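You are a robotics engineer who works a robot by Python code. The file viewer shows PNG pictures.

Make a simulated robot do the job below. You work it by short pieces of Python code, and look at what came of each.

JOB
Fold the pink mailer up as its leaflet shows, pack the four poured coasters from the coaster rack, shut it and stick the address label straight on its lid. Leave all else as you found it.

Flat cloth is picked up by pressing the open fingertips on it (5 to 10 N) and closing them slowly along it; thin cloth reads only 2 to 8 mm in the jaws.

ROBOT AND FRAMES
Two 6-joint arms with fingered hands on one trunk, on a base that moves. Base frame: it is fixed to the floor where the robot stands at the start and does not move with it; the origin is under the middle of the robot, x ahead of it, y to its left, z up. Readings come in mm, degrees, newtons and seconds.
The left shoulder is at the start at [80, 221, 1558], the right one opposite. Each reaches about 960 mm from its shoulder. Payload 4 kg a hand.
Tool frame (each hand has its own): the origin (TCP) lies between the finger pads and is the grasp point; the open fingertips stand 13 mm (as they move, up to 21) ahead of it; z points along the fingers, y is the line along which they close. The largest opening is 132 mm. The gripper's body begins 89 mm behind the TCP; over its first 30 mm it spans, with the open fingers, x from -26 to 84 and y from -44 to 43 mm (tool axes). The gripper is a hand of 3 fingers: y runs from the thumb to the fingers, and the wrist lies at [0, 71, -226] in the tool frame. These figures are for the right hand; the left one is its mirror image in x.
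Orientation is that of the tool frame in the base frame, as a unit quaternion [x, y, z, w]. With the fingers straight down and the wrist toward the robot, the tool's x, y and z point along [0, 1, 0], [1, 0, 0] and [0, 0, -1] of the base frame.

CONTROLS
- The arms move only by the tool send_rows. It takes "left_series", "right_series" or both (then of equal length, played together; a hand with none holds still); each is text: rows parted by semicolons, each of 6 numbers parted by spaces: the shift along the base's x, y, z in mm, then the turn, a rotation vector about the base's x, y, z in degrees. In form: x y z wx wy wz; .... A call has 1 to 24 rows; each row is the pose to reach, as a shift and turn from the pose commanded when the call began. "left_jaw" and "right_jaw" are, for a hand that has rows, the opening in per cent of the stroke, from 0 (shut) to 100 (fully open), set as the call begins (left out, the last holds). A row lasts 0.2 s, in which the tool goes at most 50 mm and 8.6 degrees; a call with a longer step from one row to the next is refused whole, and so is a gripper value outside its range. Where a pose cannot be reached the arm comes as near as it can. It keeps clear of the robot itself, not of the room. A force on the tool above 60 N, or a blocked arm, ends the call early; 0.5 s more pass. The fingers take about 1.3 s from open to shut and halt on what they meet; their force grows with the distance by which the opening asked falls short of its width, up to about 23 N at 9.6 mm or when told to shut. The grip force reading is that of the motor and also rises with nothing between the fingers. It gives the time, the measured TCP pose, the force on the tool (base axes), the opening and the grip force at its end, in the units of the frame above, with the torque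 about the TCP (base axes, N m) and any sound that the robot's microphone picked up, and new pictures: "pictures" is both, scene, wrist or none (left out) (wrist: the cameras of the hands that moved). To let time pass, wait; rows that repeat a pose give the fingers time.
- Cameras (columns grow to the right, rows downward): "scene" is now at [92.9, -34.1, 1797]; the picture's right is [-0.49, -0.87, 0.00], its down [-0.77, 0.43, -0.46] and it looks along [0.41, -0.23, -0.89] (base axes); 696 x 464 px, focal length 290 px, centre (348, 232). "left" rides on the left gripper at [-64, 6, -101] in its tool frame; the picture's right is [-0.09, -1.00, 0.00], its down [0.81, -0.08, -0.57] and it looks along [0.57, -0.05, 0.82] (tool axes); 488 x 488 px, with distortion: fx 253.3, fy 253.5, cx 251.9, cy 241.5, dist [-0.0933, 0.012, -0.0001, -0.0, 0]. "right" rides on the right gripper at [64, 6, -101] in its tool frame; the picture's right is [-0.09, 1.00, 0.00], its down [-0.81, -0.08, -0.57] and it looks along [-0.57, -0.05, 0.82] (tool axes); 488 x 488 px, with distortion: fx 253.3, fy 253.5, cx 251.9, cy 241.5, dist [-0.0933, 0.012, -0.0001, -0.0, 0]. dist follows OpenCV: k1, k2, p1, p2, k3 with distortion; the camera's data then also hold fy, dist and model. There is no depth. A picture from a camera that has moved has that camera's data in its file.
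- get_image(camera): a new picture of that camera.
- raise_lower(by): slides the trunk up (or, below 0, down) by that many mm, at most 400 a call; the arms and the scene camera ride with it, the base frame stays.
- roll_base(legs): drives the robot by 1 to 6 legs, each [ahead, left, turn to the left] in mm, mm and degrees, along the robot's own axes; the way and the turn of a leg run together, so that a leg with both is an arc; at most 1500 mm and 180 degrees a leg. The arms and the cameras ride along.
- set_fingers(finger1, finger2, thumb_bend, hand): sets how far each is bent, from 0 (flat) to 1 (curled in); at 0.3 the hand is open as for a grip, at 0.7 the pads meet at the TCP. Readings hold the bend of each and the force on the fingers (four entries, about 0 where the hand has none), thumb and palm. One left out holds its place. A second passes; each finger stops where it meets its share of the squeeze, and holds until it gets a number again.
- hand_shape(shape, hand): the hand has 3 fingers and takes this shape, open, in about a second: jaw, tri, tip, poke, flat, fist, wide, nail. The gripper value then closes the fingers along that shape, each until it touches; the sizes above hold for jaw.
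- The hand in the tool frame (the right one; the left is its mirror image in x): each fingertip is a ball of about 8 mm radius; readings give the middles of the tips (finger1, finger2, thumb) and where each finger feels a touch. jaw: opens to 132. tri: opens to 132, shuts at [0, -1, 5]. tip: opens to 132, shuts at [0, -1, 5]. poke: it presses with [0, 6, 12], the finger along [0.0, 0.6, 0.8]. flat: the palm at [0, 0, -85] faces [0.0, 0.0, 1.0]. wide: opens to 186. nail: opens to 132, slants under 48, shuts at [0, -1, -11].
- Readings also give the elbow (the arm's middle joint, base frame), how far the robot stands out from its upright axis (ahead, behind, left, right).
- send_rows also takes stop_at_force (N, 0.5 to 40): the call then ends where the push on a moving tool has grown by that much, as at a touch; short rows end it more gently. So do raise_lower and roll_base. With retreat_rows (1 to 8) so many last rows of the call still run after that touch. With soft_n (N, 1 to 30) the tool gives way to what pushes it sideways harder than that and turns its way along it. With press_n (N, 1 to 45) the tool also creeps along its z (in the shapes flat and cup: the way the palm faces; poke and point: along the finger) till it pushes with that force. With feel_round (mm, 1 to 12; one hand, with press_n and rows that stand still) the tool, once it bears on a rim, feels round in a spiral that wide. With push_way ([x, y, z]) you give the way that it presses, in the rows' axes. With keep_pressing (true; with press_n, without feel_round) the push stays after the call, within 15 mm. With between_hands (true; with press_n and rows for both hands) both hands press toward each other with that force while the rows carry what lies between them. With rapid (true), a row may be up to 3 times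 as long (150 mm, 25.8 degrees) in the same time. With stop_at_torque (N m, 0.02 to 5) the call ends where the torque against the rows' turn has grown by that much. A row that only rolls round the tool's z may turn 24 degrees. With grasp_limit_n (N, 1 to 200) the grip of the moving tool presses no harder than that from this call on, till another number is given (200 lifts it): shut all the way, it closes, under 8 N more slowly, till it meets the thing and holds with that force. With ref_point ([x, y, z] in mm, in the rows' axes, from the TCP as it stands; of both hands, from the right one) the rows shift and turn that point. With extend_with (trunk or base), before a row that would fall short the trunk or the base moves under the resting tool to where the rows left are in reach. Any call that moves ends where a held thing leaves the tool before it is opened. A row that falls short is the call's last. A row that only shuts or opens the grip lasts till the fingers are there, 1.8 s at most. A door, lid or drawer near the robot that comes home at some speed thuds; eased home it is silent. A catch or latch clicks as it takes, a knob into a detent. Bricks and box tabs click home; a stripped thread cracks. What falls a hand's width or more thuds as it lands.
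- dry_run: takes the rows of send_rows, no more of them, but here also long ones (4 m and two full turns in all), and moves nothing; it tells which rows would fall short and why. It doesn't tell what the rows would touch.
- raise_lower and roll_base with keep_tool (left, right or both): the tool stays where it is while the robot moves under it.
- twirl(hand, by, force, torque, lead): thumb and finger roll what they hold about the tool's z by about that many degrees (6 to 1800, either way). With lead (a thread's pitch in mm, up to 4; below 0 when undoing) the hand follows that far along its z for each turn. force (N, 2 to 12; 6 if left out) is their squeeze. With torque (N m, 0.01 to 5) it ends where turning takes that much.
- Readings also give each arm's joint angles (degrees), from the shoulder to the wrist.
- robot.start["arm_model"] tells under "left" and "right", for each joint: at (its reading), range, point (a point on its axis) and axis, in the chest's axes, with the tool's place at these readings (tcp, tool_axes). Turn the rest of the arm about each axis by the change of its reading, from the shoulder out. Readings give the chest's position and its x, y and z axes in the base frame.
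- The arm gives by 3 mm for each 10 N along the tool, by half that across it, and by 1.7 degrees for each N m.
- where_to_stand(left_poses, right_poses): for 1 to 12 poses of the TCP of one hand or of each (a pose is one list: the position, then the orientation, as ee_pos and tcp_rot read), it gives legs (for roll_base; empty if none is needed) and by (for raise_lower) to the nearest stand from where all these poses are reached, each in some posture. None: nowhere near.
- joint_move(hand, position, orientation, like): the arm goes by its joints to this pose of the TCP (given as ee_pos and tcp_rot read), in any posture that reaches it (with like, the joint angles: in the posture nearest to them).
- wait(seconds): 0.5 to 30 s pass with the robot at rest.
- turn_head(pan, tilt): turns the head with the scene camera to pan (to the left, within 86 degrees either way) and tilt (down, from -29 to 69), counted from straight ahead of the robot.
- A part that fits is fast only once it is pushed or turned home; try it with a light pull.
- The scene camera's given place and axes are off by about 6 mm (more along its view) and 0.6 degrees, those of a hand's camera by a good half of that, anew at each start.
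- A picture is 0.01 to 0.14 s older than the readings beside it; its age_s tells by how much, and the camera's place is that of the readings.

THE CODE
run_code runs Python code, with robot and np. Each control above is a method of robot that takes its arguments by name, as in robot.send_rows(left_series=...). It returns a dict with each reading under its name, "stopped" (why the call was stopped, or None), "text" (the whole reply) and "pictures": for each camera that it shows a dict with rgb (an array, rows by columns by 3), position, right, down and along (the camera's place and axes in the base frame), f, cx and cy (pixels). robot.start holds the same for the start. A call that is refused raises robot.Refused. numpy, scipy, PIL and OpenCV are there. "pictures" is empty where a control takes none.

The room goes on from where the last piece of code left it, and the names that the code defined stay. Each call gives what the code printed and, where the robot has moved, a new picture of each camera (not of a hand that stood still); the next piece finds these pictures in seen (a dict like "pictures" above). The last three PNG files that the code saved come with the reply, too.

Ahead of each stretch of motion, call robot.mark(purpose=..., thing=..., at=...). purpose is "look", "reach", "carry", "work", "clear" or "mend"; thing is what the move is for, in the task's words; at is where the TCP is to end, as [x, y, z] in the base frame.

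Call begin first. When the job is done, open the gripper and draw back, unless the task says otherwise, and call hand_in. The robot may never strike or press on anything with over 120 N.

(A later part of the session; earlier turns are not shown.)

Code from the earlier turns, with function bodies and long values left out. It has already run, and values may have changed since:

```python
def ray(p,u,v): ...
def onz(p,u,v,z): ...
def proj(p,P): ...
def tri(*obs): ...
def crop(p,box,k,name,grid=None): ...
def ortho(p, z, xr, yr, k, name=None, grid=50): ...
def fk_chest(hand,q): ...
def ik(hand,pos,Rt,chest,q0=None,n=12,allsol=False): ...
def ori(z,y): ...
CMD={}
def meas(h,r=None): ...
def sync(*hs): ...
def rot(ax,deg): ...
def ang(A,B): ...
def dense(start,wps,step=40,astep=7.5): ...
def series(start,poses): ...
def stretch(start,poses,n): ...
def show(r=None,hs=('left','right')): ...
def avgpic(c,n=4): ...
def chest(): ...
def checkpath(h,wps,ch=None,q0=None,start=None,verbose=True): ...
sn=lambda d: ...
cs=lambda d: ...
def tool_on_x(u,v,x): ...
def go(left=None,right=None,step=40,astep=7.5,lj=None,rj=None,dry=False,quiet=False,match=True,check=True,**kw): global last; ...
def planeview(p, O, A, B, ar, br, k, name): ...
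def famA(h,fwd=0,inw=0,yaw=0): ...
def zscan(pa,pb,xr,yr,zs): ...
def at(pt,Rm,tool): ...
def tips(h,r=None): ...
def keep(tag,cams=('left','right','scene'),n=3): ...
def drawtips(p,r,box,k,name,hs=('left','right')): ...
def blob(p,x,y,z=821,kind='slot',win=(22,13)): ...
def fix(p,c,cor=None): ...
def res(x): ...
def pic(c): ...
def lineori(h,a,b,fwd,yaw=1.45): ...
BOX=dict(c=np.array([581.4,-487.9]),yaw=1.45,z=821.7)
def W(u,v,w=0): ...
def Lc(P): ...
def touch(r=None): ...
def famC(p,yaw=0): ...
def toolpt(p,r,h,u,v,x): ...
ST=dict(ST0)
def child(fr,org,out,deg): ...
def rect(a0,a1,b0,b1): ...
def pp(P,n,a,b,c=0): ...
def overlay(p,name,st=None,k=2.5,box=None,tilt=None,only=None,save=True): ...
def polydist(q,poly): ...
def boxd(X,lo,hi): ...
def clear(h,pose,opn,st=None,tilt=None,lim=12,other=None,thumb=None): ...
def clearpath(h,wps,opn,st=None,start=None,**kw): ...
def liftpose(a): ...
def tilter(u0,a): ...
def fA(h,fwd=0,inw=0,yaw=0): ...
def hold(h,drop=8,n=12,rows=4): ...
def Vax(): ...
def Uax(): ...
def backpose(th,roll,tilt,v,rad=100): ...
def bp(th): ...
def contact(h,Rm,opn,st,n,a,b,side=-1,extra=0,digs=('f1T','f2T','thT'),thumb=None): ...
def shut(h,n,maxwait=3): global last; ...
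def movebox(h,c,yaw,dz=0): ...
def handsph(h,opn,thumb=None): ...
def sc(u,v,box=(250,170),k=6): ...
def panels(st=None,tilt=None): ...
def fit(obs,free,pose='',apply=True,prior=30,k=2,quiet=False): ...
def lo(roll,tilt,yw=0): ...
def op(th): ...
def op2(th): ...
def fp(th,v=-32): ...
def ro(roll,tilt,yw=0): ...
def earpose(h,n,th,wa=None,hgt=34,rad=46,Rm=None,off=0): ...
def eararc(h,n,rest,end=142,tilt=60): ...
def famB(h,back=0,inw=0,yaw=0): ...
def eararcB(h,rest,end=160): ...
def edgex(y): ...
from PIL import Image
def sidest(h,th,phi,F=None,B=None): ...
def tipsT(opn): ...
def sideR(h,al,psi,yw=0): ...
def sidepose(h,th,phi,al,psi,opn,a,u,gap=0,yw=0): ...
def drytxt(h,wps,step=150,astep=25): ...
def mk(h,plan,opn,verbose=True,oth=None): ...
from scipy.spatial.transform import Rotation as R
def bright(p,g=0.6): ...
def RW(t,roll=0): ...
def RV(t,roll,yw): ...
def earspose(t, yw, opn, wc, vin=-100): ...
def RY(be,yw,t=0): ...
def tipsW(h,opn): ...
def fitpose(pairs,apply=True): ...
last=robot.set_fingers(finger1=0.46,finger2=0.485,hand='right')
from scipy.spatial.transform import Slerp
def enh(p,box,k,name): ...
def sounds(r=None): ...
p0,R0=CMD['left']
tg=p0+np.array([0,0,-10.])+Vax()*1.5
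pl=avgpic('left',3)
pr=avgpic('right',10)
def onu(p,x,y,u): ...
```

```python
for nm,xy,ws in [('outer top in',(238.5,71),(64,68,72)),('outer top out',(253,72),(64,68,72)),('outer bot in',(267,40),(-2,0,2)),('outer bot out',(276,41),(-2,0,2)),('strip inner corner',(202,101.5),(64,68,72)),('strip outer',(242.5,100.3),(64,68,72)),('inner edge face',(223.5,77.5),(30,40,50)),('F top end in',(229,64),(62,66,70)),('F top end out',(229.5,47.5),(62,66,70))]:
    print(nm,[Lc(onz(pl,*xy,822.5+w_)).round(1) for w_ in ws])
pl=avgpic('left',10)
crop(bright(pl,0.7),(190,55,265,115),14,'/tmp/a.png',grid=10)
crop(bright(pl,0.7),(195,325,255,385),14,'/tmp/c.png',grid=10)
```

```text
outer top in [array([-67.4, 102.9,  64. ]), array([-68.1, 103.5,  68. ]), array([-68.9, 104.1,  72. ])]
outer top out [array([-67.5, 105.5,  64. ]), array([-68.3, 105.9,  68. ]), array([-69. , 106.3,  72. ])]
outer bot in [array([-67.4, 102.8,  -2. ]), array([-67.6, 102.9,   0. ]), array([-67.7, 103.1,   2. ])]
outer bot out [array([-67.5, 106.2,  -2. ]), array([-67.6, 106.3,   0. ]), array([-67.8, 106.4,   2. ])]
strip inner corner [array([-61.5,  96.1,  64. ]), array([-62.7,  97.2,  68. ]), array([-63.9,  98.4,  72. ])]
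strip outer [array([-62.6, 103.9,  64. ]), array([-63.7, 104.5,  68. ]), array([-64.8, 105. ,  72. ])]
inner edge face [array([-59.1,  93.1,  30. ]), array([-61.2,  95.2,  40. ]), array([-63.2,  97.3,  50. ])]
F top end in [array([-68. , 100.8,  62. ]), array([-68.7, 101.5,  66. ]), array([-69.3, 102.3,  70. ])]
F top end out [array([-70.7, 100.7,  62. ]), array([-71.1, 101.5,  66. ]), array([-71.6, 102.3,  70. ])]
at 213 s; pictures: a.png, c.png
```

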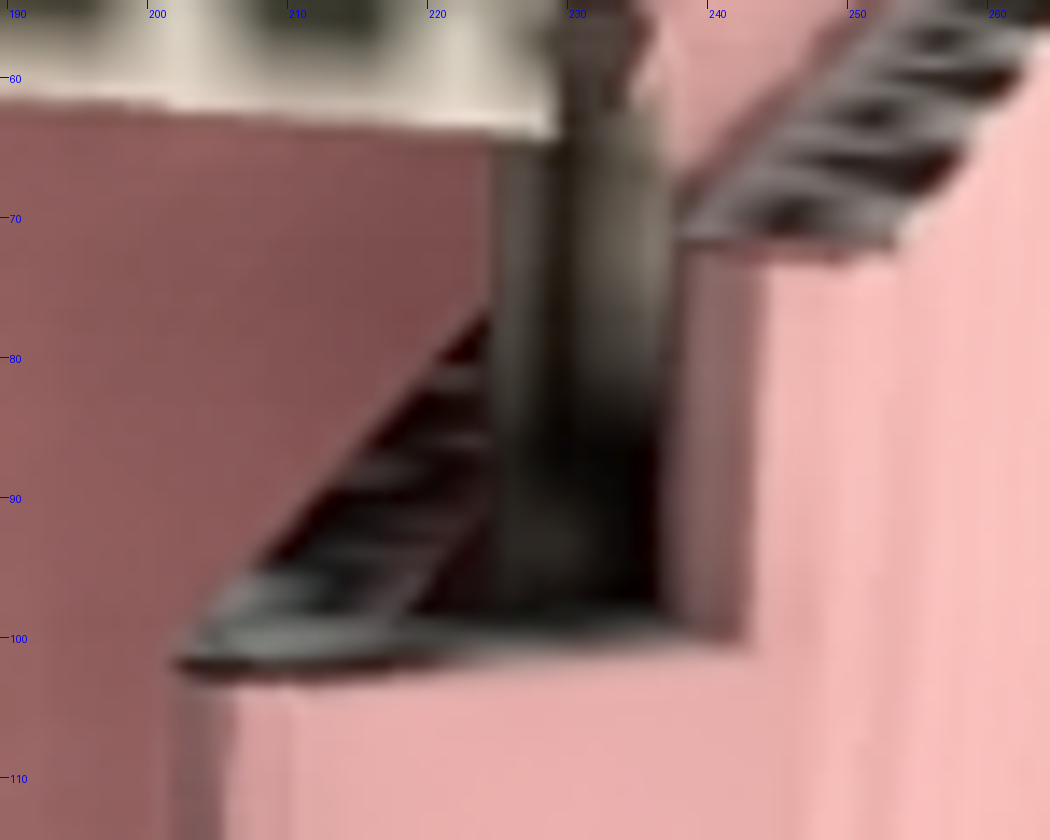

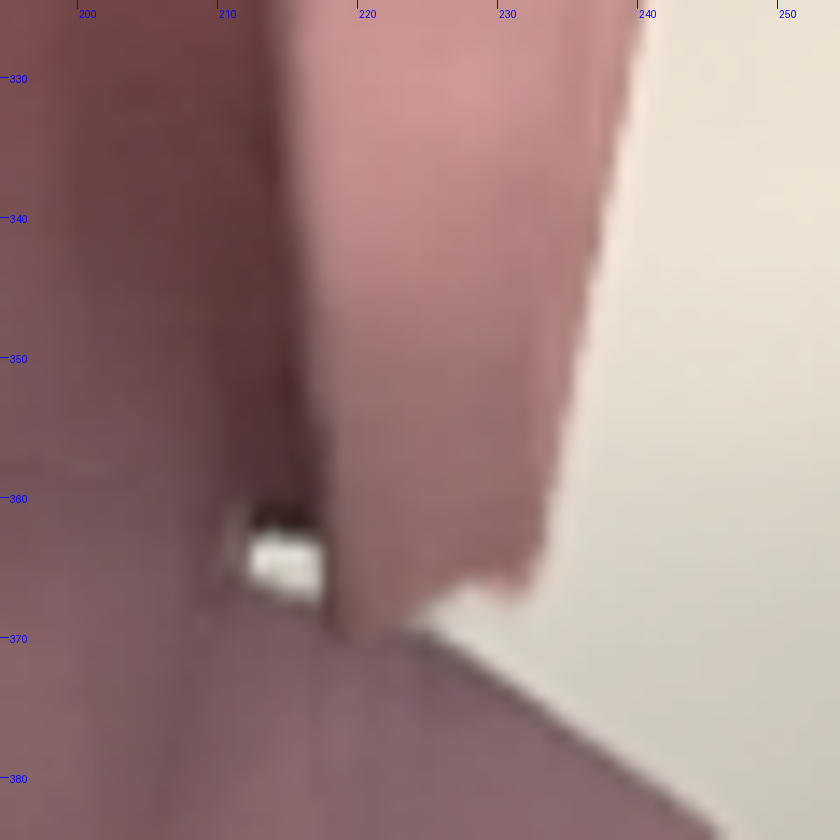

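```python
p0,R0=CMD['left']
tg=p0+np.array([0,0,-3.])
go(left=[(tg,R0,1.0),(tg,R0),(tg,R0)],lj=0,grasp_limit_n=9)
print(sounds()); print([Lc(q) for q in tips('left')],[Lc(q) for q in tips('right')]); touch(); show()
pl=avgpic('left',6); pr=avgpic('right',10)
enh(pr,(205,340,325,375),10,'/tmp/b.png'); crop(bright(pl,0.7),(170,20,310,130),7,'/tmp/a.png',grid=10)
```

```text
left pos [ 532.6 -380.4  843.8] z [0.18, -0.09, -0.98] y [0.09, -0.99, 0.11] F [-0.1, -1.0, 7.0] open 16.0 grip 9.3 ff [2.4, 3.6, 0.1, 0.0, 5.1, 0.0] q [-26.0, 3.0, 0.0, 85.0, -33.0, -98.0, -56.0]
t 214.6 stopped None ["left joints allow a turn about the tool's z of: [100.0, -240.0]", 'stops so far: 2, the hardest at 67 N']
[]
[array([-10.88,  88.88,  17.58]), array([12.21, 91.03, 21.13]), array([  0.02, 114.24,  18.36])] [array([ -88.55, -109.51,   43.09]), array([-76.31, -86.89,  45.11]), array([  39.81, -116.14,   70.3 ])]
['left_touch: [[-12.1, 13.0, 4.5], [11.0, 13.5, 2.8], [0.2, 2.1, 1.7]]', 'right_touch: [-, [-13.0, 32.0, 5.6], [0.3, -81.7, 6.6]]']
left pos [ 532.6 -380.4  843.8] z [0.18, -0.09, -0.98] y [0.09, -0.99, 0.11] F [-0.1, -1.0, 7.0] open 16.0 grip 9.3 ff [2.4, 3.6, 0.1, 0.0, 5.1, 0.0] q [-26.0, 3.0, 0.0, 85.0, -33.0, -98.0, -56.0]
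right pos [ 509.4 -596.8  878.7] z [0.16, -0.01, -0.99] y [-0.98, 0.07, -0.16] F [-1.2, 0.5, 3.8] open 116.7 grip 2.9 ff [0.0, 1.4, 0.1, 0.1, 3.7, 0.0] q [-22.0, -15.0, 0.0, 106.0, -26.0, -48.0, -144.0]
t 214.6 stopped None ["left joints allow a turn about the tool's z of: [100.0, -240.0]", 'stops so far: 2, the hardest at 67 N']
at 215 s; pictures: scene, left, b.png, a.png
```

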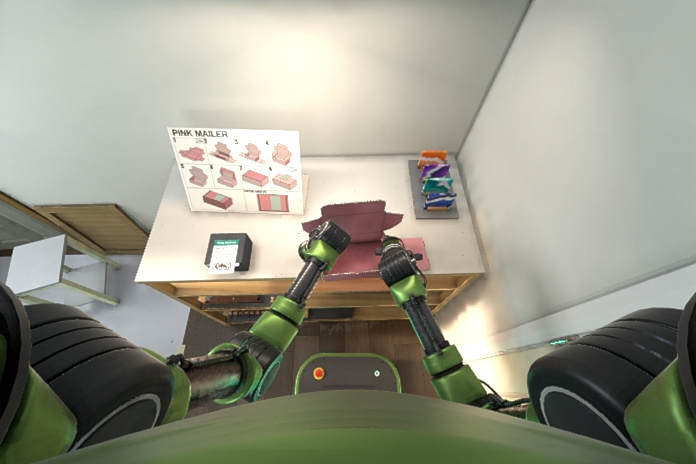

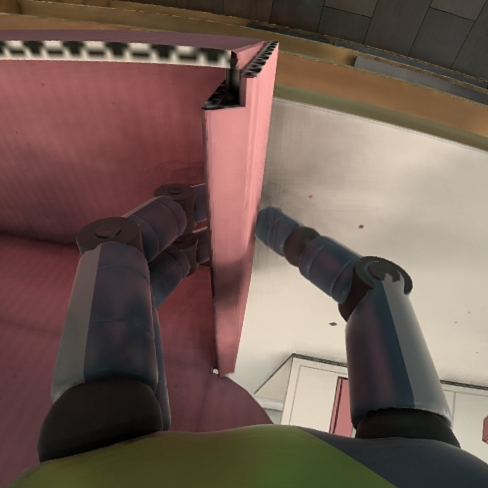

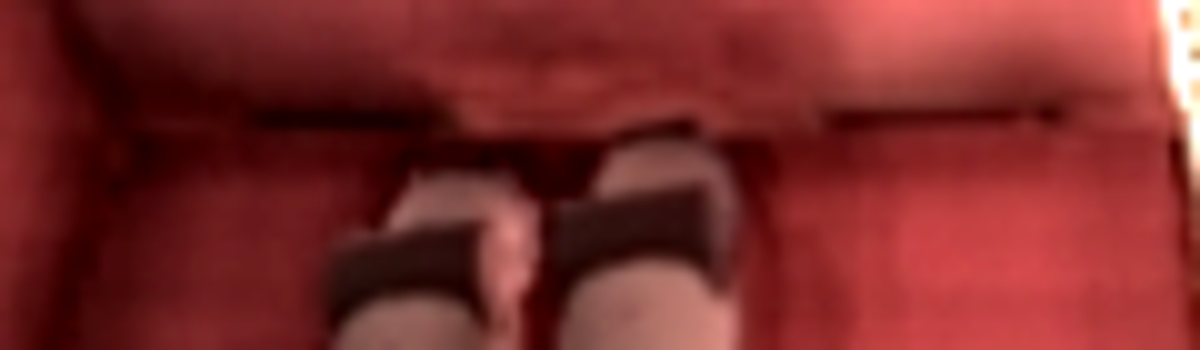

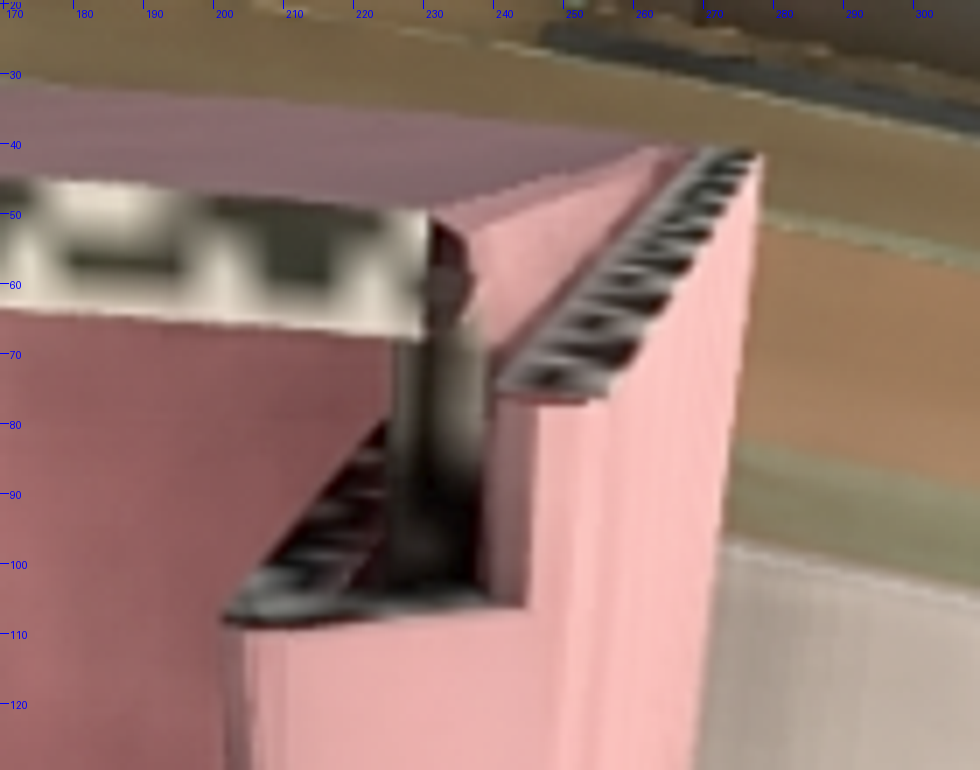

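```python
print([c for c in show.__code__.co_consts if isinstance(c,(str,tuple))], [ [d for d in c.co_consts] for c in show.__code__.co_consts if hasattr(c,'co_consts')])
p0,R0=CMD['left']
tg=p0+np.array([0,0,2.])-Vax()*2
robot.mark(purpose='look',thing='tabs of the left inner wall',at=[float(x) for x in tg])
try: go(left=[(tg,R0),(tg,R0),(tg,R0)],lj=15)
except RuntimeError as e: print(e)
print(sounds()); print([Lc(q) for q in tips('left')],last['left_bend']); touch(); show()
pl=avgpic('left',6); pr=avgpic('right',10)
enh(pr,(205,340,325,375),10,'/tmp/b.png'); crop(bright(pl,0.7),(170,20,310,130),7,'/tmp/a.png',grid=10)
```

```text
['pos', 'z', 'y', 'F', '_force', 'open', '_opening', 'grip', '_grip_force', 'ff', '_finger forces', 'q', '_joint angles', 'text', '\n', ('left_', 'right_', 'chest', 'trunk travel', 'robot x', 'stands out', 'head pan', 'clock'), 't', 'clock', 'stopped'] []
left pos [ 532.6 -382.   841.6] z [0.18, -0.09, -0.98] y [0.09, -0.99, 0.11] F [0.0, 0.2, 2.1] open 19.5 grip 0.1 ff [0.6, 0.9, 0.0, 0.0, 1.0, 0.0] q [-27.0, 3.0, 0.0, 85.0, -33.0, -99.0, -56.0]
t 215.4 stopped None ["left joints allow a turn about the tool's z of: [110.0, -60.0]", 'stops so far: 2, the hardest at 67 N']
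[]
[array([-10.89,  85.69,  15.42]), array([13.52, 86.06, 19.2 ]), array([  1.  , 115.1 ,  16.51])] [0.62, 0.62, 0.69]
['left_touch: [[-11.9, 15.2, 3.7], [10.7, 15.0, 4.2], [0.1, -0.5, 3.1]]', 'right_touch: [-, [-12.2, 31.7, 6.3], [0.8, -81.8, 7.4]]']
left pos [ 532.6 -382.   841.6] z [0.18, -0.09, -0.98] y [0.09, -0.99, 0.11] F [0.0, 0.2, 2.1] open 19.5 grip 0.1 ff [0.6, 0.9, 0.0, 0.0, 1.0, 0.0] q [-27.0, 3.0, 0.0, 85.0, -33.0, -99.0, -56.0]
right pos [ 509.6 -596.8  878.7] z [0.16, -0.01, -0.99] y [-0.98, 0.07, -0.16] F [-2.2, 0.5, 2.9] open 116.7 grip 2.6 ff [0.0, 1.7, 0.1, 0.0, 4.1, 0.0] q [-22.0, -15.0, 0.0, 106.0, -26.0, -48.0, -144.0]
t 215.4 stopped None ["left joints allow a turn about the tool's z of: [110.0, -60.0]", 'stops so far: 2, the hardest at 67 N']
at 215 s; pictures: scene, left, b.png, a.png
```

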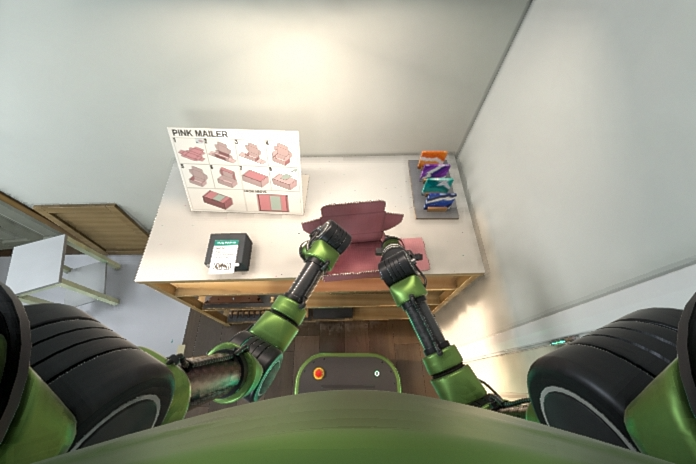

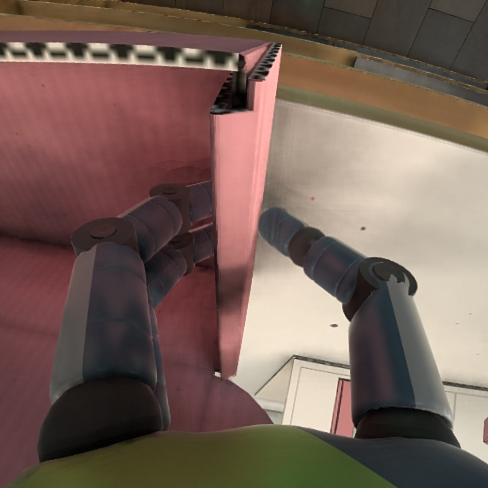

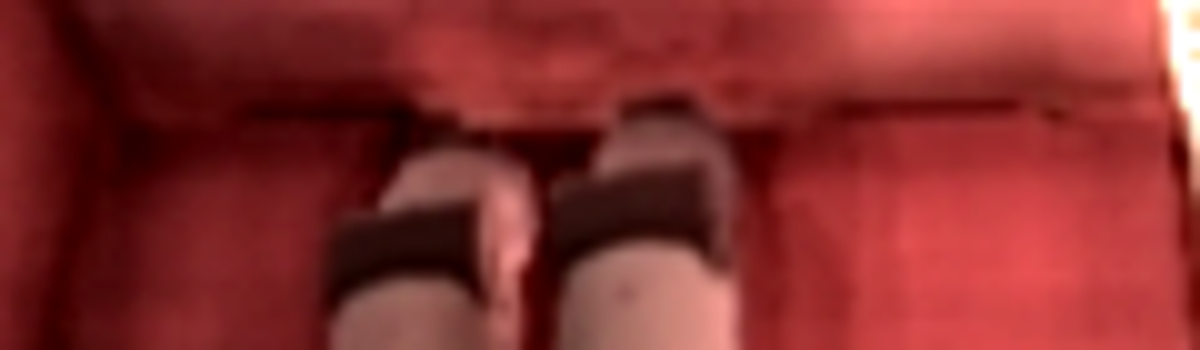

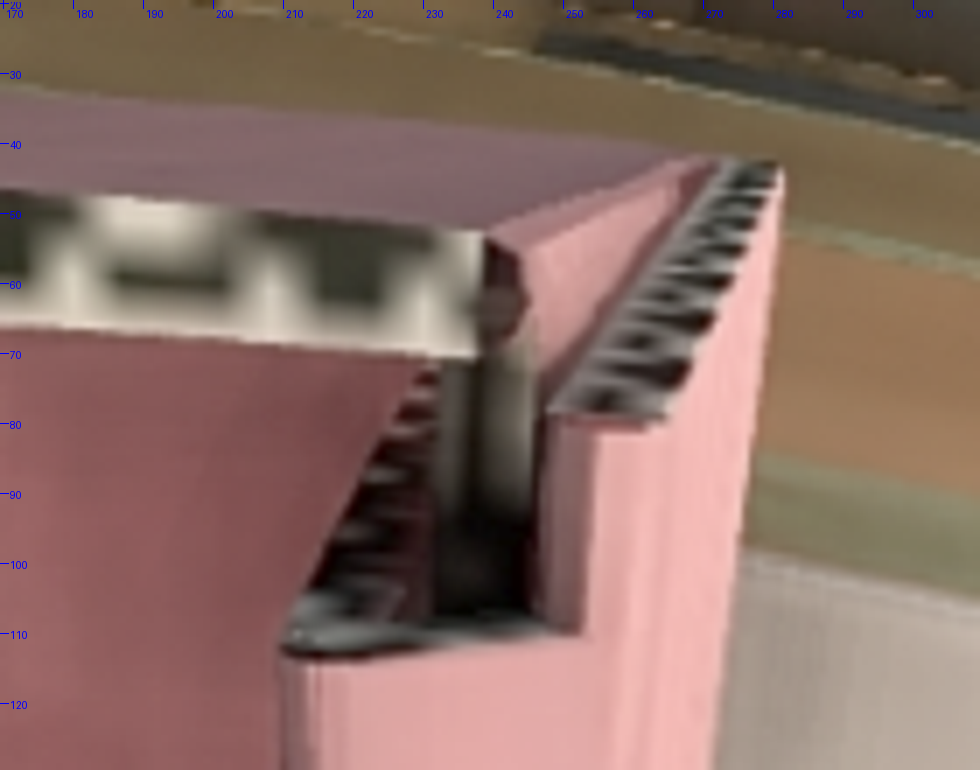

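```python
BOX['c']=BOX['c']-Vax()[:2]*2.7
ST.update(oL=90,sL=65,iL=113,F=88,B=89,eFL=90,eBL=90,eBR=70,eFR=76)
print([Lc(q) for q in tips('left')])
RLp=sideR('left',175,60); pLp=W(2,103.3,25)-RLp@np.array([0,0,4.5])
print(clear('left',(pLp,RLp),12,ST,lim=12)); print(drytxt('left',[(pLp,RLp)]))
def RA(h,tilt,yw,roll=0):
    s=1 if h=='left' else -1
    return rot([0,0,1],s*yw)@sideR(h,180-tilt,90+roll)
print(RA('right',55,12))
for tilt,yw,u_ in [(55,10,28),(60,12,28),(50,12,30),(62,18,30)]:
    Rp=RA('right',tilt,yw); Tt=tipsT(4)[2]
    pp_=W(u_,105,71+9)-Rp@Tt
    print(tilt,yw,(pp_+Rp@np.array([0,71,-226])).round(0),clear('right',(pp_,Rp),4,ST,other=((pLp,RLp),12),lim=25))
```

```text
[array([-10.89,  88.39,  15.42]), array([13.52, 88.76, 19.2 ]), array([  1.  , 117.8 ,  16.51])]
{'base': (11, 'f1T'), 'eFL': (5, 'thT'), 'eBL': (3, 'thT'), 'oL': (-1, 'thT'), 'iL': (-1, 'f2T')}
every row is in reach
[[-0.99  0.07  0.1 ]
 [ 0.12  0.57  0.81]
 [-0.    0.82 -0.57]]
55 10 [ 548. -526. 1101.] {'eBL': (7, 'thT'), 'lid': (19, 'f21'), 'tuck': (15, 'wrist'), 'wL': (18, 'f2T'), 'oL': (1, 'thT'), 'sL': (-2, 'th2'), 'iL': (-2, 'th2'), 'other': (5, 'cam')}
60 12 [ 541. -543. 1088.] {'eBL': (7, 'thT'), 'lid': (20, 'f21'), 'tuck': (20, 'wrist'), 'wL': (18, 'f2T'), 'oL': (1, 'thT'), 'sL': (-3, 'th2'), 'iL': (-3, 'th2'), 'other': (7, 'th1')}
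50 12 [ 547. -508. 1113.] {'eBL': (7, 'thT'), 'lid': (17, 'f21'), 'tuck': (18, 'wrist'), 'wL': (15, 'f2T'), 'oL': (1, 'thT'), 'sL': (-2, 'th2'), 'iL': (-2, 'th2'), 'other': (-4, 'cam')}
62 18 [ 525. -546. 1083.] {'eBL': (7, 'th2'), 'lid': (18, 'f22'), 'wL': (15, 'f2T'), 'oL': (1, 'thT'), 'sL': (-3, 'th2'), 'iL': (-3, 'th2'), 'other': (3, 'cam')}
at 215 s; pictures: scene
```

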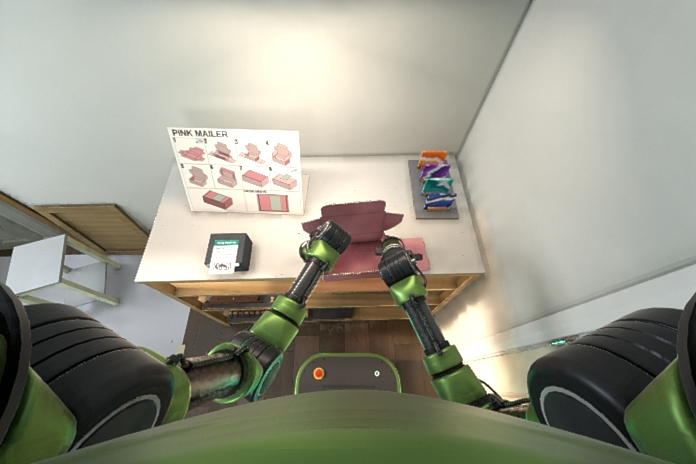

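```python
sync('left')
pm,Rm_=meas('left'); Tl=(tips('left')-pm)@Rm_; mid=(Tl[0]+Tl[1])/4+Tl[2]/2; print(mid)
RLp=sideR('left',173,60); pLp=W(-4,103.3,25)-RLp@mid
print(clear('left',(pLp,RLp),16,ST,lim=14))
Rp=RA('right',62,8); Tt=tipsT(4)[2]; pRp=W(33,106,71+11)-Rp@Tt
print(clear('right',(pRp,Rp),4,ST,other=((pLp,RLp),16),lim=25))
robot.mark(purpose='mend',thing='left double wall of the mailer',at=[float(x) for x in pLp])
go(left=[(pLp,RLp,6)],astep=5,lj=15)
print([Lc(q) for q in tips('left')])
go(left=[(pLp+np.array([0,0,-3.]),RLp,1.5),(pLp+np.array([0,0,-3.]),RLp)],lj=0,grasp_limit_n=200)
print(sounds()); print([Lc(q) for q in tips('left')],[Lc(q) for q in tips('right')]); touch(); show()
pl=avgpic('left',6); pr=avgpic('right',10)
enh(pr,(205,340,325,375),10,'/tmp/b.png'); overlay(bright(pl,0.7),'/tmp/ovl.png',k=2)
```

```text
[0.23 7.18 3.05]
{'base': (10, 'f1T'), 'F': (11, 'f10'), 'eFL': (1, 'f1T'), 'eBL': (0, 'f2T'), 'oL': (3, 'f2T'), 'sL': (8, 'f10'), 'iL': (-6, 'f2T'), 'table': (12, 'f1T')}
{'eBL': (8, 'th2'), 'lid': (15, 'f21'), 'tuck': (4, 'wrist'), 'wL': (13, 'f2T'), 'oL': (3, 'thT'), 'sL': (-2, 'th2'), 'iL': (-2, 'th2'), 'other': (20, 'th1')}
left pos [ 527.1 -382.9  848.8] z [0.52, -0.07, -0.85] y [0.08, -0.99, 0.13] F [-0.2, 1.1, -0.3] open 18.9 grip 0.1 ff [1.0, 1.1, 0.0, 0.0, 1.8, 0.0] q [-34.0, -7.0, 0.0, 92.0, -42.0, -89.0, -36.0]
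t 216.9 stopped None ["left joints allow a turn about the tool's z of: [110.0, -220.0]", 'stops so far: 2, the hardest at 67 N']
[array([-13.7 ,  87.49,  19.46]), array([ 7.51, 89.99, 30.93]), array([ -4.04, 117.03,  23.75])]
left pos [ 526.6 -382.2  846. ] z [0.51, -0.07, -0.86] y [0.08, -0.99, 0.13] F [-1.0, 1.4, -0.1] open 14.5 grip 22.8 ff [6.9, 8.0, 0.0, 0.0, 17.1, 0.1] q [-34.0, -7.0, 0.0, 91.0, -42.0, -89.0, -36.0]
t 217.9 stopped None ["left joints allow a turn about the tool's z of: [110.0, -220.0]", 'stops so far: 2, the hardest at 67 N']
[]
[array([-14.15,  94.29,  16.65]), array([ 6.73, 94.09, 28.6 ]), array([ -4.69, 114.67,  21.1 ])] [array([ -88.39, -106.92,   43.22]), array([-76.15, -84.31,  45.21]), array([  40.04, -113.56,   70.07])]
['left_touch: [[-10.2, 10.7, 3.0], [12.5, 10.6, 3.0], [0.6, 1.4, 1.2]]', 'right_touch: [-, [-12.9, 32.4, 5.0], [-0.1, -81.6, 7.0]]']
left pos [ 526.6 -382.2  846. ] z [0.51, -0.07, -0.86] y [0.08, -0.99, 0.13] F [-1.0, 1.4, -0.1] open 14.5 grip 22.8 ff [6.9, 8.0, 0.0, 0.0, 17.1, 0.1] q [-34.0, -7.0, 0.0, 91.0, -42.0, -89.0, -36.0]
right pos [ 509.6 -596.9  878.7] z [0.16, -0.01, -0.99] y [-0.99, 0.07, -0.16] F [0.1, -0.5, 4.0] open 116.7 grip 2.1 ff [0.1, 1.3, 0.1, 0.1, 3.7, 0.0] q [-22.0, -15.0, 0.0, 106.0, -26.0, -48.0, -145.0]
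t 217.9 stopped None ["left joints allow a turn about the tool's z of: [110.0, -220.0]", 'stops so far: 2, the hardest at 67 N']
at 218 s; pictures: scene, left, b.png, ovl.png
```

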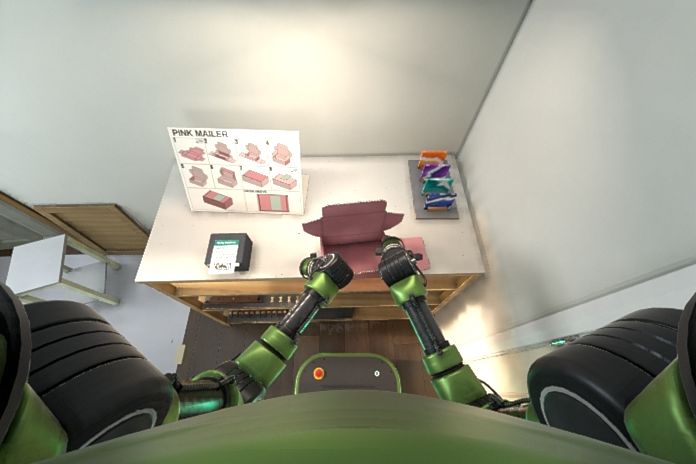

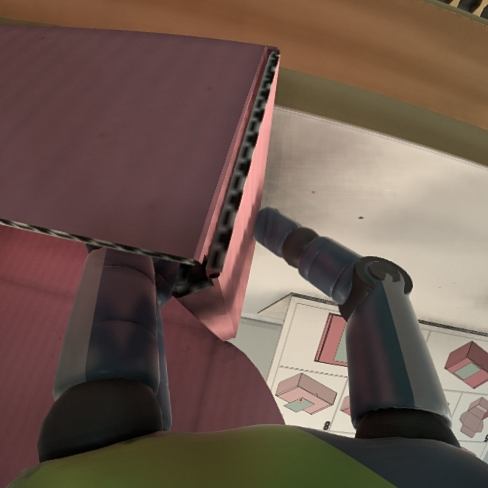

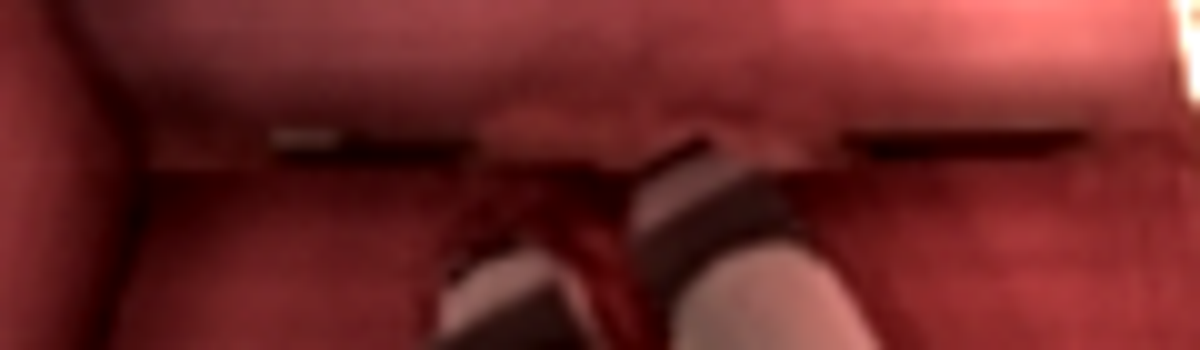

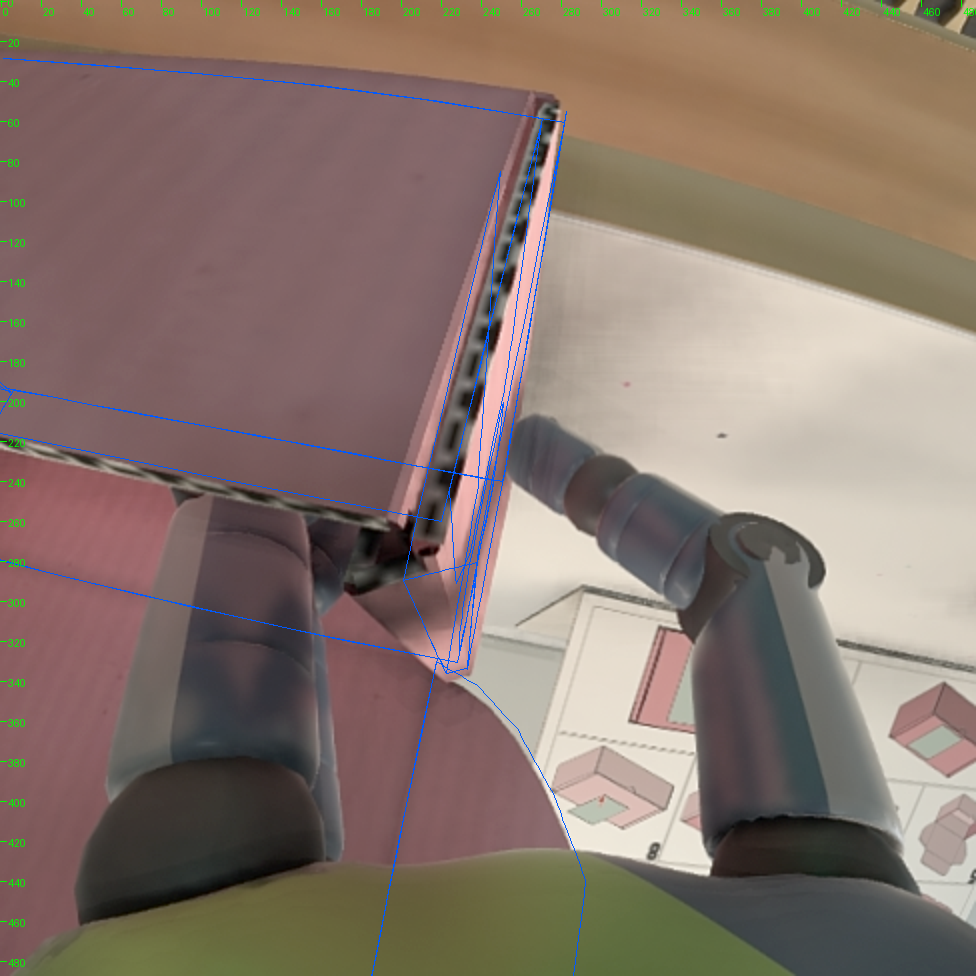

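```python
pl=avgpic('left',10)
crop(bright(pl,0.6),(160,235,240,315),12,'/tmp/a.png',grid=10)
def onu(p,x,y,u):
    o_,d_=ray(p,x,y); o=Lc(o_); d=Lc(o_+100*d_)-o
    return o+d*(u-o[0])/d[0]
for nm,xy,u_ in [('outer top',(212,276),-68),('outer bottom',(275,51),-68),('strip inner corner',(173,295),-63.5),('strip outer',(210,279),-63.5),('F top',(194,262),-69)]:
    print(nm,onu(pl,*xy,u_).round(1))
sync('right'); pR,RR=CMD['right']
Rp=RA('right',62,13); pRp=W(31,105,72+11)-Rp@tipsT(4)[2]
sl=Slerp([0,1],R.from_matrix([RR,Rp]))
wa=[(pR+np.array([0,0,28.])-Uax()*2,RR),(W(-25,-90,110),sl(0.25).as_matrix()),(W(0,-45,118),sl(0.65).as_matrix()),(W(22,25,115),Rp),(pRp+np.array([0,0,14.]),Rp)]
print(Lc(pR)); checkpath('right',wa+[(pRp,Rp)]); print(drytxt('right',wa+[(pRp,Rp)]))
oth=(meas('left'),14)
print(clear('right',wa[1],130,ST,other=oth,lim=25))
clearpath('right',wa[2:],4,ST,start=wa[1],other=oth,lim=22)
clearpath('right',wa[2:3],90,ST,start=wa[1],other=oth,lim=22)
```

```text
outer top [-68.  103.1  70.8]
outer bottom [-68.  104.8  -1.7]
strip inner corner [-63.5  96.4  74.4]
strip outer [-63.5 102.3  70.2]
F top [-69.   99.7  69.3]
[ -40.71 -101.55   56.2 ]
right worst 0.0 end q [-20.   7.   0.  82.  20. -79. -64.] min [ -21.  -15.    0.   82.  -24.  -89. -148.] max [ -8.   7.   0. 111.  21. -52. -63.]
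every row is in reach
{'eBR': (25, 'thT'), 'wR': (21, 'thT')}
right clear {'lid': (17, 'f2T', 24), 'wL': (15, 'f2T', 26), 'sL': (13, 'th2', 26), 'iL': (13, 'th2', 26), 'other': (16, 'cam', 26), 'oL': (18, 'thT', 26)} of 27
right clear {} of 10
at 218 s; pictures: scene, a.png
```

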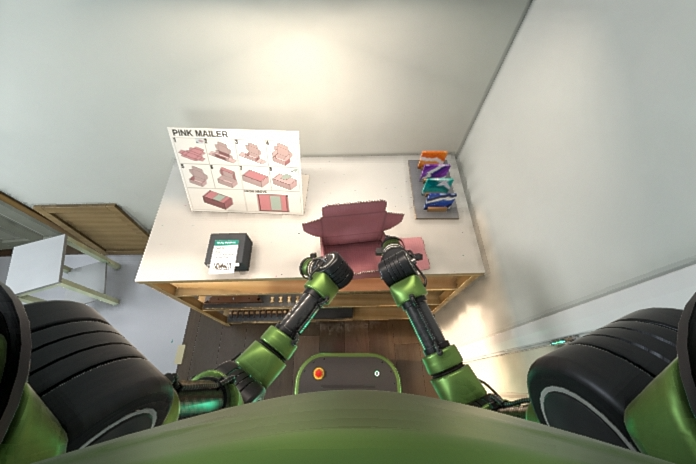

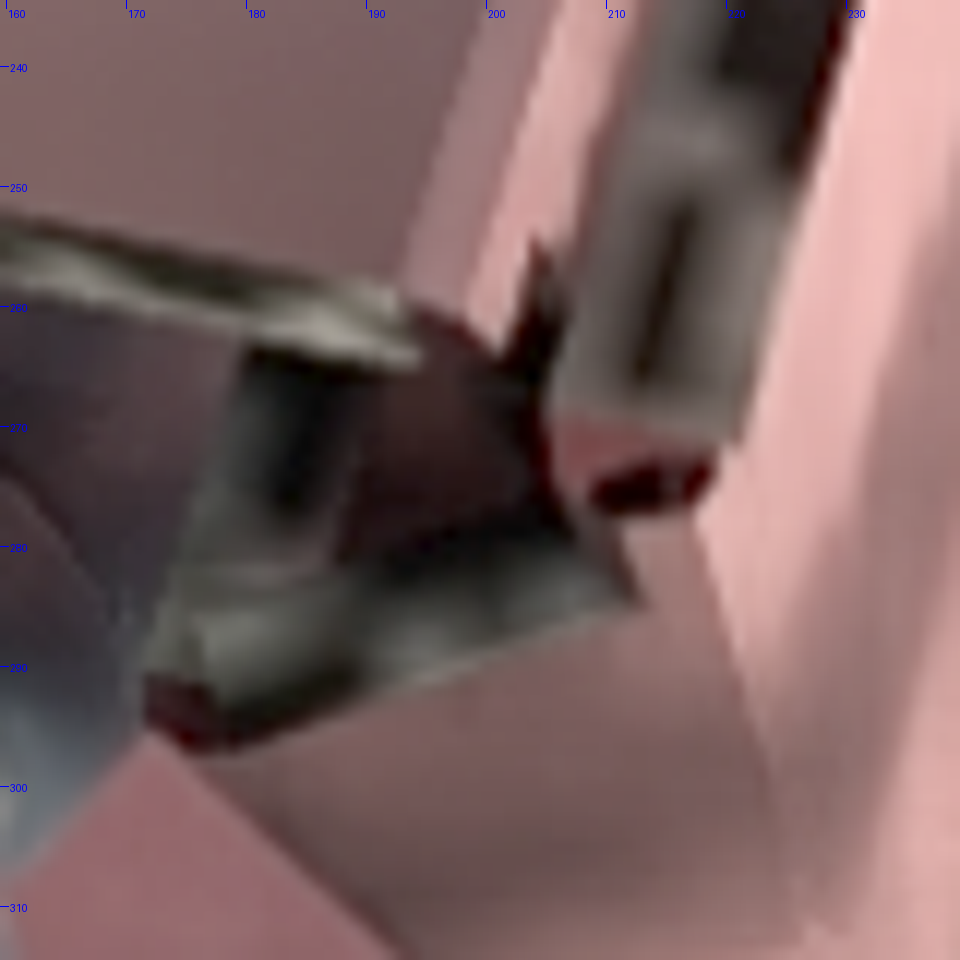

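```python
robot.mark(purpose='reach',thing='top strip of the left double wall',at=[float(x) for x in pRp+np.array([0,0,14.])])
w0=(pR+np.array([0,0,46.])-Uax()*4,RR)
try: go(right=[w0])
except RuntimeError as e:
    print(e); sync('right')
print([Lc(q) for q in tips('right')])
if min(Lc(q)[2] for q in tips('right'))<80: go(right=[w0])
wa[1]=(W(-25,-90,118),wa[1][1]); wa[2]=(W(0,-45,122),wa[2][1])
go(right=wa[1:],rj=1,grasp_limit_n=200)
print([Lc(q) for q in tips('right')],[Lc(q) for q in tips('left')]); touch()
pr=avgpic('right',6); overlay(bright(pr,0.6),'/tmp/ovr.png',k=2); pl=avgpic('left',4); overlay(bright(pl,0.7),'/tmp/ovl.png',k=2)
```

```text
right pos [ 507.9 -597.1  898.9] z [0.15, -0.01, -0.99] y [-0.99, 0.07, -0.15] F [0.1, 0.4, 0.3] open 113.9 grip 0.1 ff [0.0, 0.0, 0.0, 0.0, 0.0, 0.1] q [-22.0, -15.0, 0.0, 110.0, -24.0, -52.0, -147.0]
t 218.8 stopped stopped in row 2 (right hand): the held thing left the tool; the commanded pose is now the measured one ["right joints allow a turn about the tool's z of: [100.0, -10.0]", 'stops so far: 2, the hardest at 67 N', 'stopped in row 2 (right hand): the held thing left the tool; the commanded pose is now the measured one']
stopped: stopped in row 2 (right hand): the held thing left the tool; the commanded pose is now the measured one
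[array([ -90.25, -106.83,   63.9 ]), array([-82.81, -83.4 ,  63.81]), array([  36.5 , -113.87,   86.66])]
right pos [ 505.2 -595.7  925.4] z [0.16, -0.01, -0.99] y [-0.98, 0.07, -0.16] F [-0.2, -0.6, 0.0] open 113.9 grip 0.1 ff [0.0, 0.0, 0.0, 0.0, 0.1, 0.0] q [-22.0, -16.0, 0.0, 114.0, -24.0, -55.0, -148.0]
t 219.5 stopped None ["right joints allow a turn about the tool's z of: [90.0, -10.0]", 'stops so far: 2, the hardest at 67 N']
right pos [ 563.5 -383.3  930.1] z [0.12, 0.87, -0.47] y [0.06, 0.47, 0.88] F [-0.2, 1.0, -0.1] open 5.3 grip 0.0 ff [0.0, 0.0, 0.1, 0.0, 0.0, 0.0] q [-20.0, 6.0, 0.0, 86.0, 19.0, -82.0, -63.0]
t 224.0 stopped None ["right joints allow a turn about the tool's z of: [250.0, -80.0]", 'stops so far: 2, the hardest at 67 N']
[array([ 21.61, 116.88, 108.96]), array([ 44.26, 110.53, 109.04]), array([ 29.63, 101.61,  89.45])] [array([-15.86,  91.97,  16.81]), array([ 5.74, 93.25, 28.53]), array([ -5.62, 113.76,  22.13])]
['left_touch: [[-11.5, 11.2, 2.9], [11.7, 12.3, 2.5], [0.6, 2.2, 1.7]]']
at 224 s; pictures: scene, right, ovr.png, ovl.png
```

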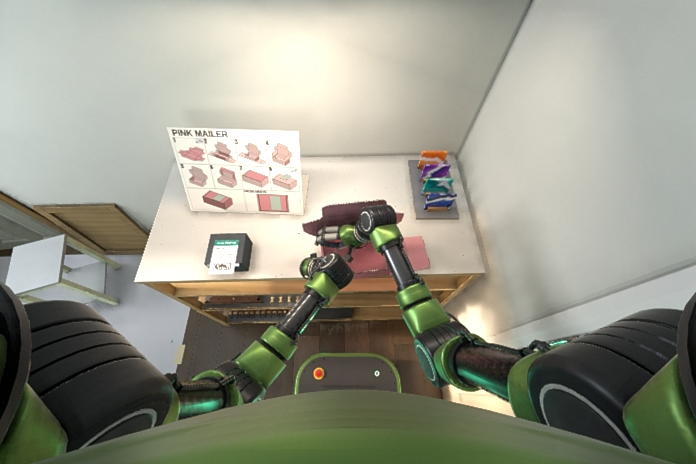

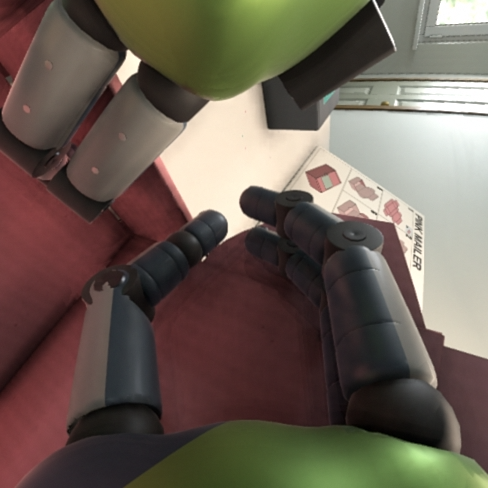

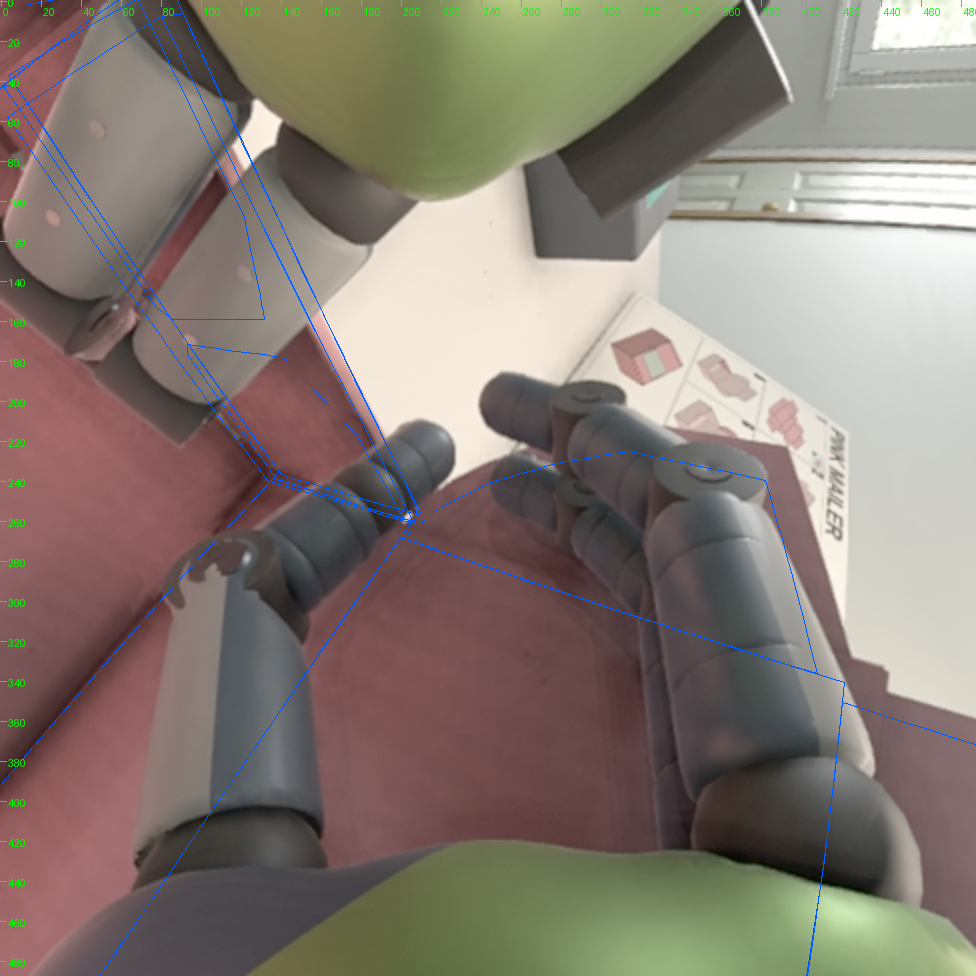

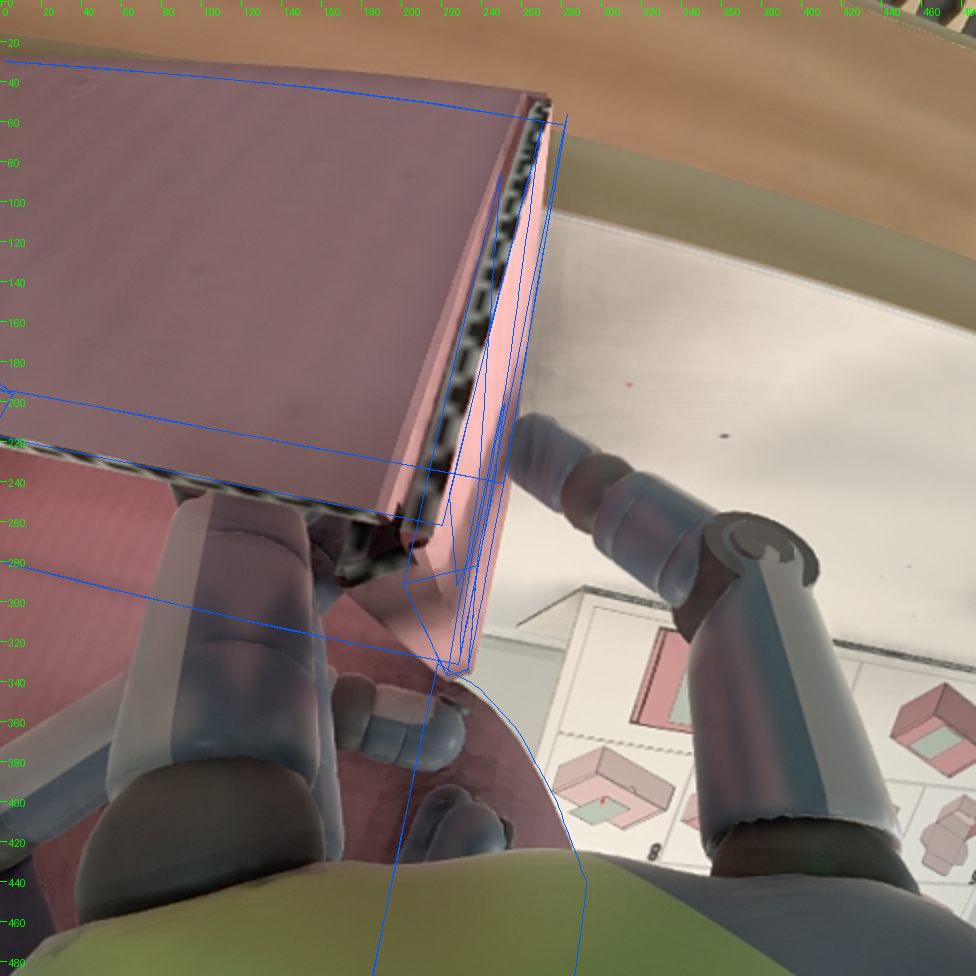

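```python
sync('right'); p0,R0=CMD['right']
tg=p0+Vax()*2.5+np.array([0,0,-6.])
robot.mark(purpose='work',thing='tabs of the left inner wall',at=[float(x) for x in tg])
go(right=[(tg,R0,3)]+[(tg,R0)]*4,press_n=20,keep_pressing=True,push_way=[0,0,-1])
print(sounds()); print([Lc(q) for q in tips('right')],[Lc(q) for q in tips('left')]); touch(); show()
pl=avgpic('left',6); crop(bright(pl,0.6),(150,235,260,400),6,'/tmp/a.png',grid=10)
```

```text
right pos [ 561.6 -382.7  901. ] z [0.13, 0.87, -0.47] y [0.06, 0.47, 0.88] F [-2.7, -2.4, 14.6] open 0.0 grip 23.3 ff [0.1, 0.1, 0.1, 0.1, 35.1, 0.1] q [-20.0, 7.0, 0.0, 80.0, 20.0, -76.0, -64.0]
t 225.8 stopped None ["right joints allow a turn about the tool's z of: [250.0, -80.0]", 'stops so far: 2, the hardest at 67 N']
[]
[array([ 17.47, 113.87,  77.54]), array([ 42.27, 108.37,  77.56]), array([ 29.1 , 107.43,  81.95])] [array([-15.46,  93.51,  15.41]), array([ 6.16, 94.87, 27.09]), array([ -5.3 , 115.34,  20.73])]
['left_touch: [[-11.0, 10.6, 2.0], [12.7, 11.4, 3.1], [0.1, 2.0, 2.9]]', 'right_touch: [-, -, [-0.1, -1.4, 0.1]]']
left pos [ 525.7 -381.7  844.9] z [0.51, -0.06, -0.86] y [0.08, -0.99, 0.12] F [-0.1, 1.8, -0.5] open 12.4 grip 23.0 ff [8.1, 7.5, 0.0, 0.0, 17.0, 0.1] q [-34.0, -6.0, 0.0, 91.0, -42.0, -89.0, -36.0]
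right pos [ 561.6 -382.7  901. ] z [0.13, 0.87, -0.47] y [0.06, 0.47, 0.88] F [-2.7, -2.4, 14.6] open 0.0 grip 23.3 ff [0.1, 0.1, 0.1, 0.1, 35.1, 0.1] q [-20.0, 7.0, 0.0, 80.0, 20.0, -76.0, -64.0]
t 225.8 stopped None ["right joints allow a turn about the tool's z of: [250.0, -80.0]", 'stops so far: 2, the hardest at 67 N']
at 226 s; pictures: scene, right, a.png
```

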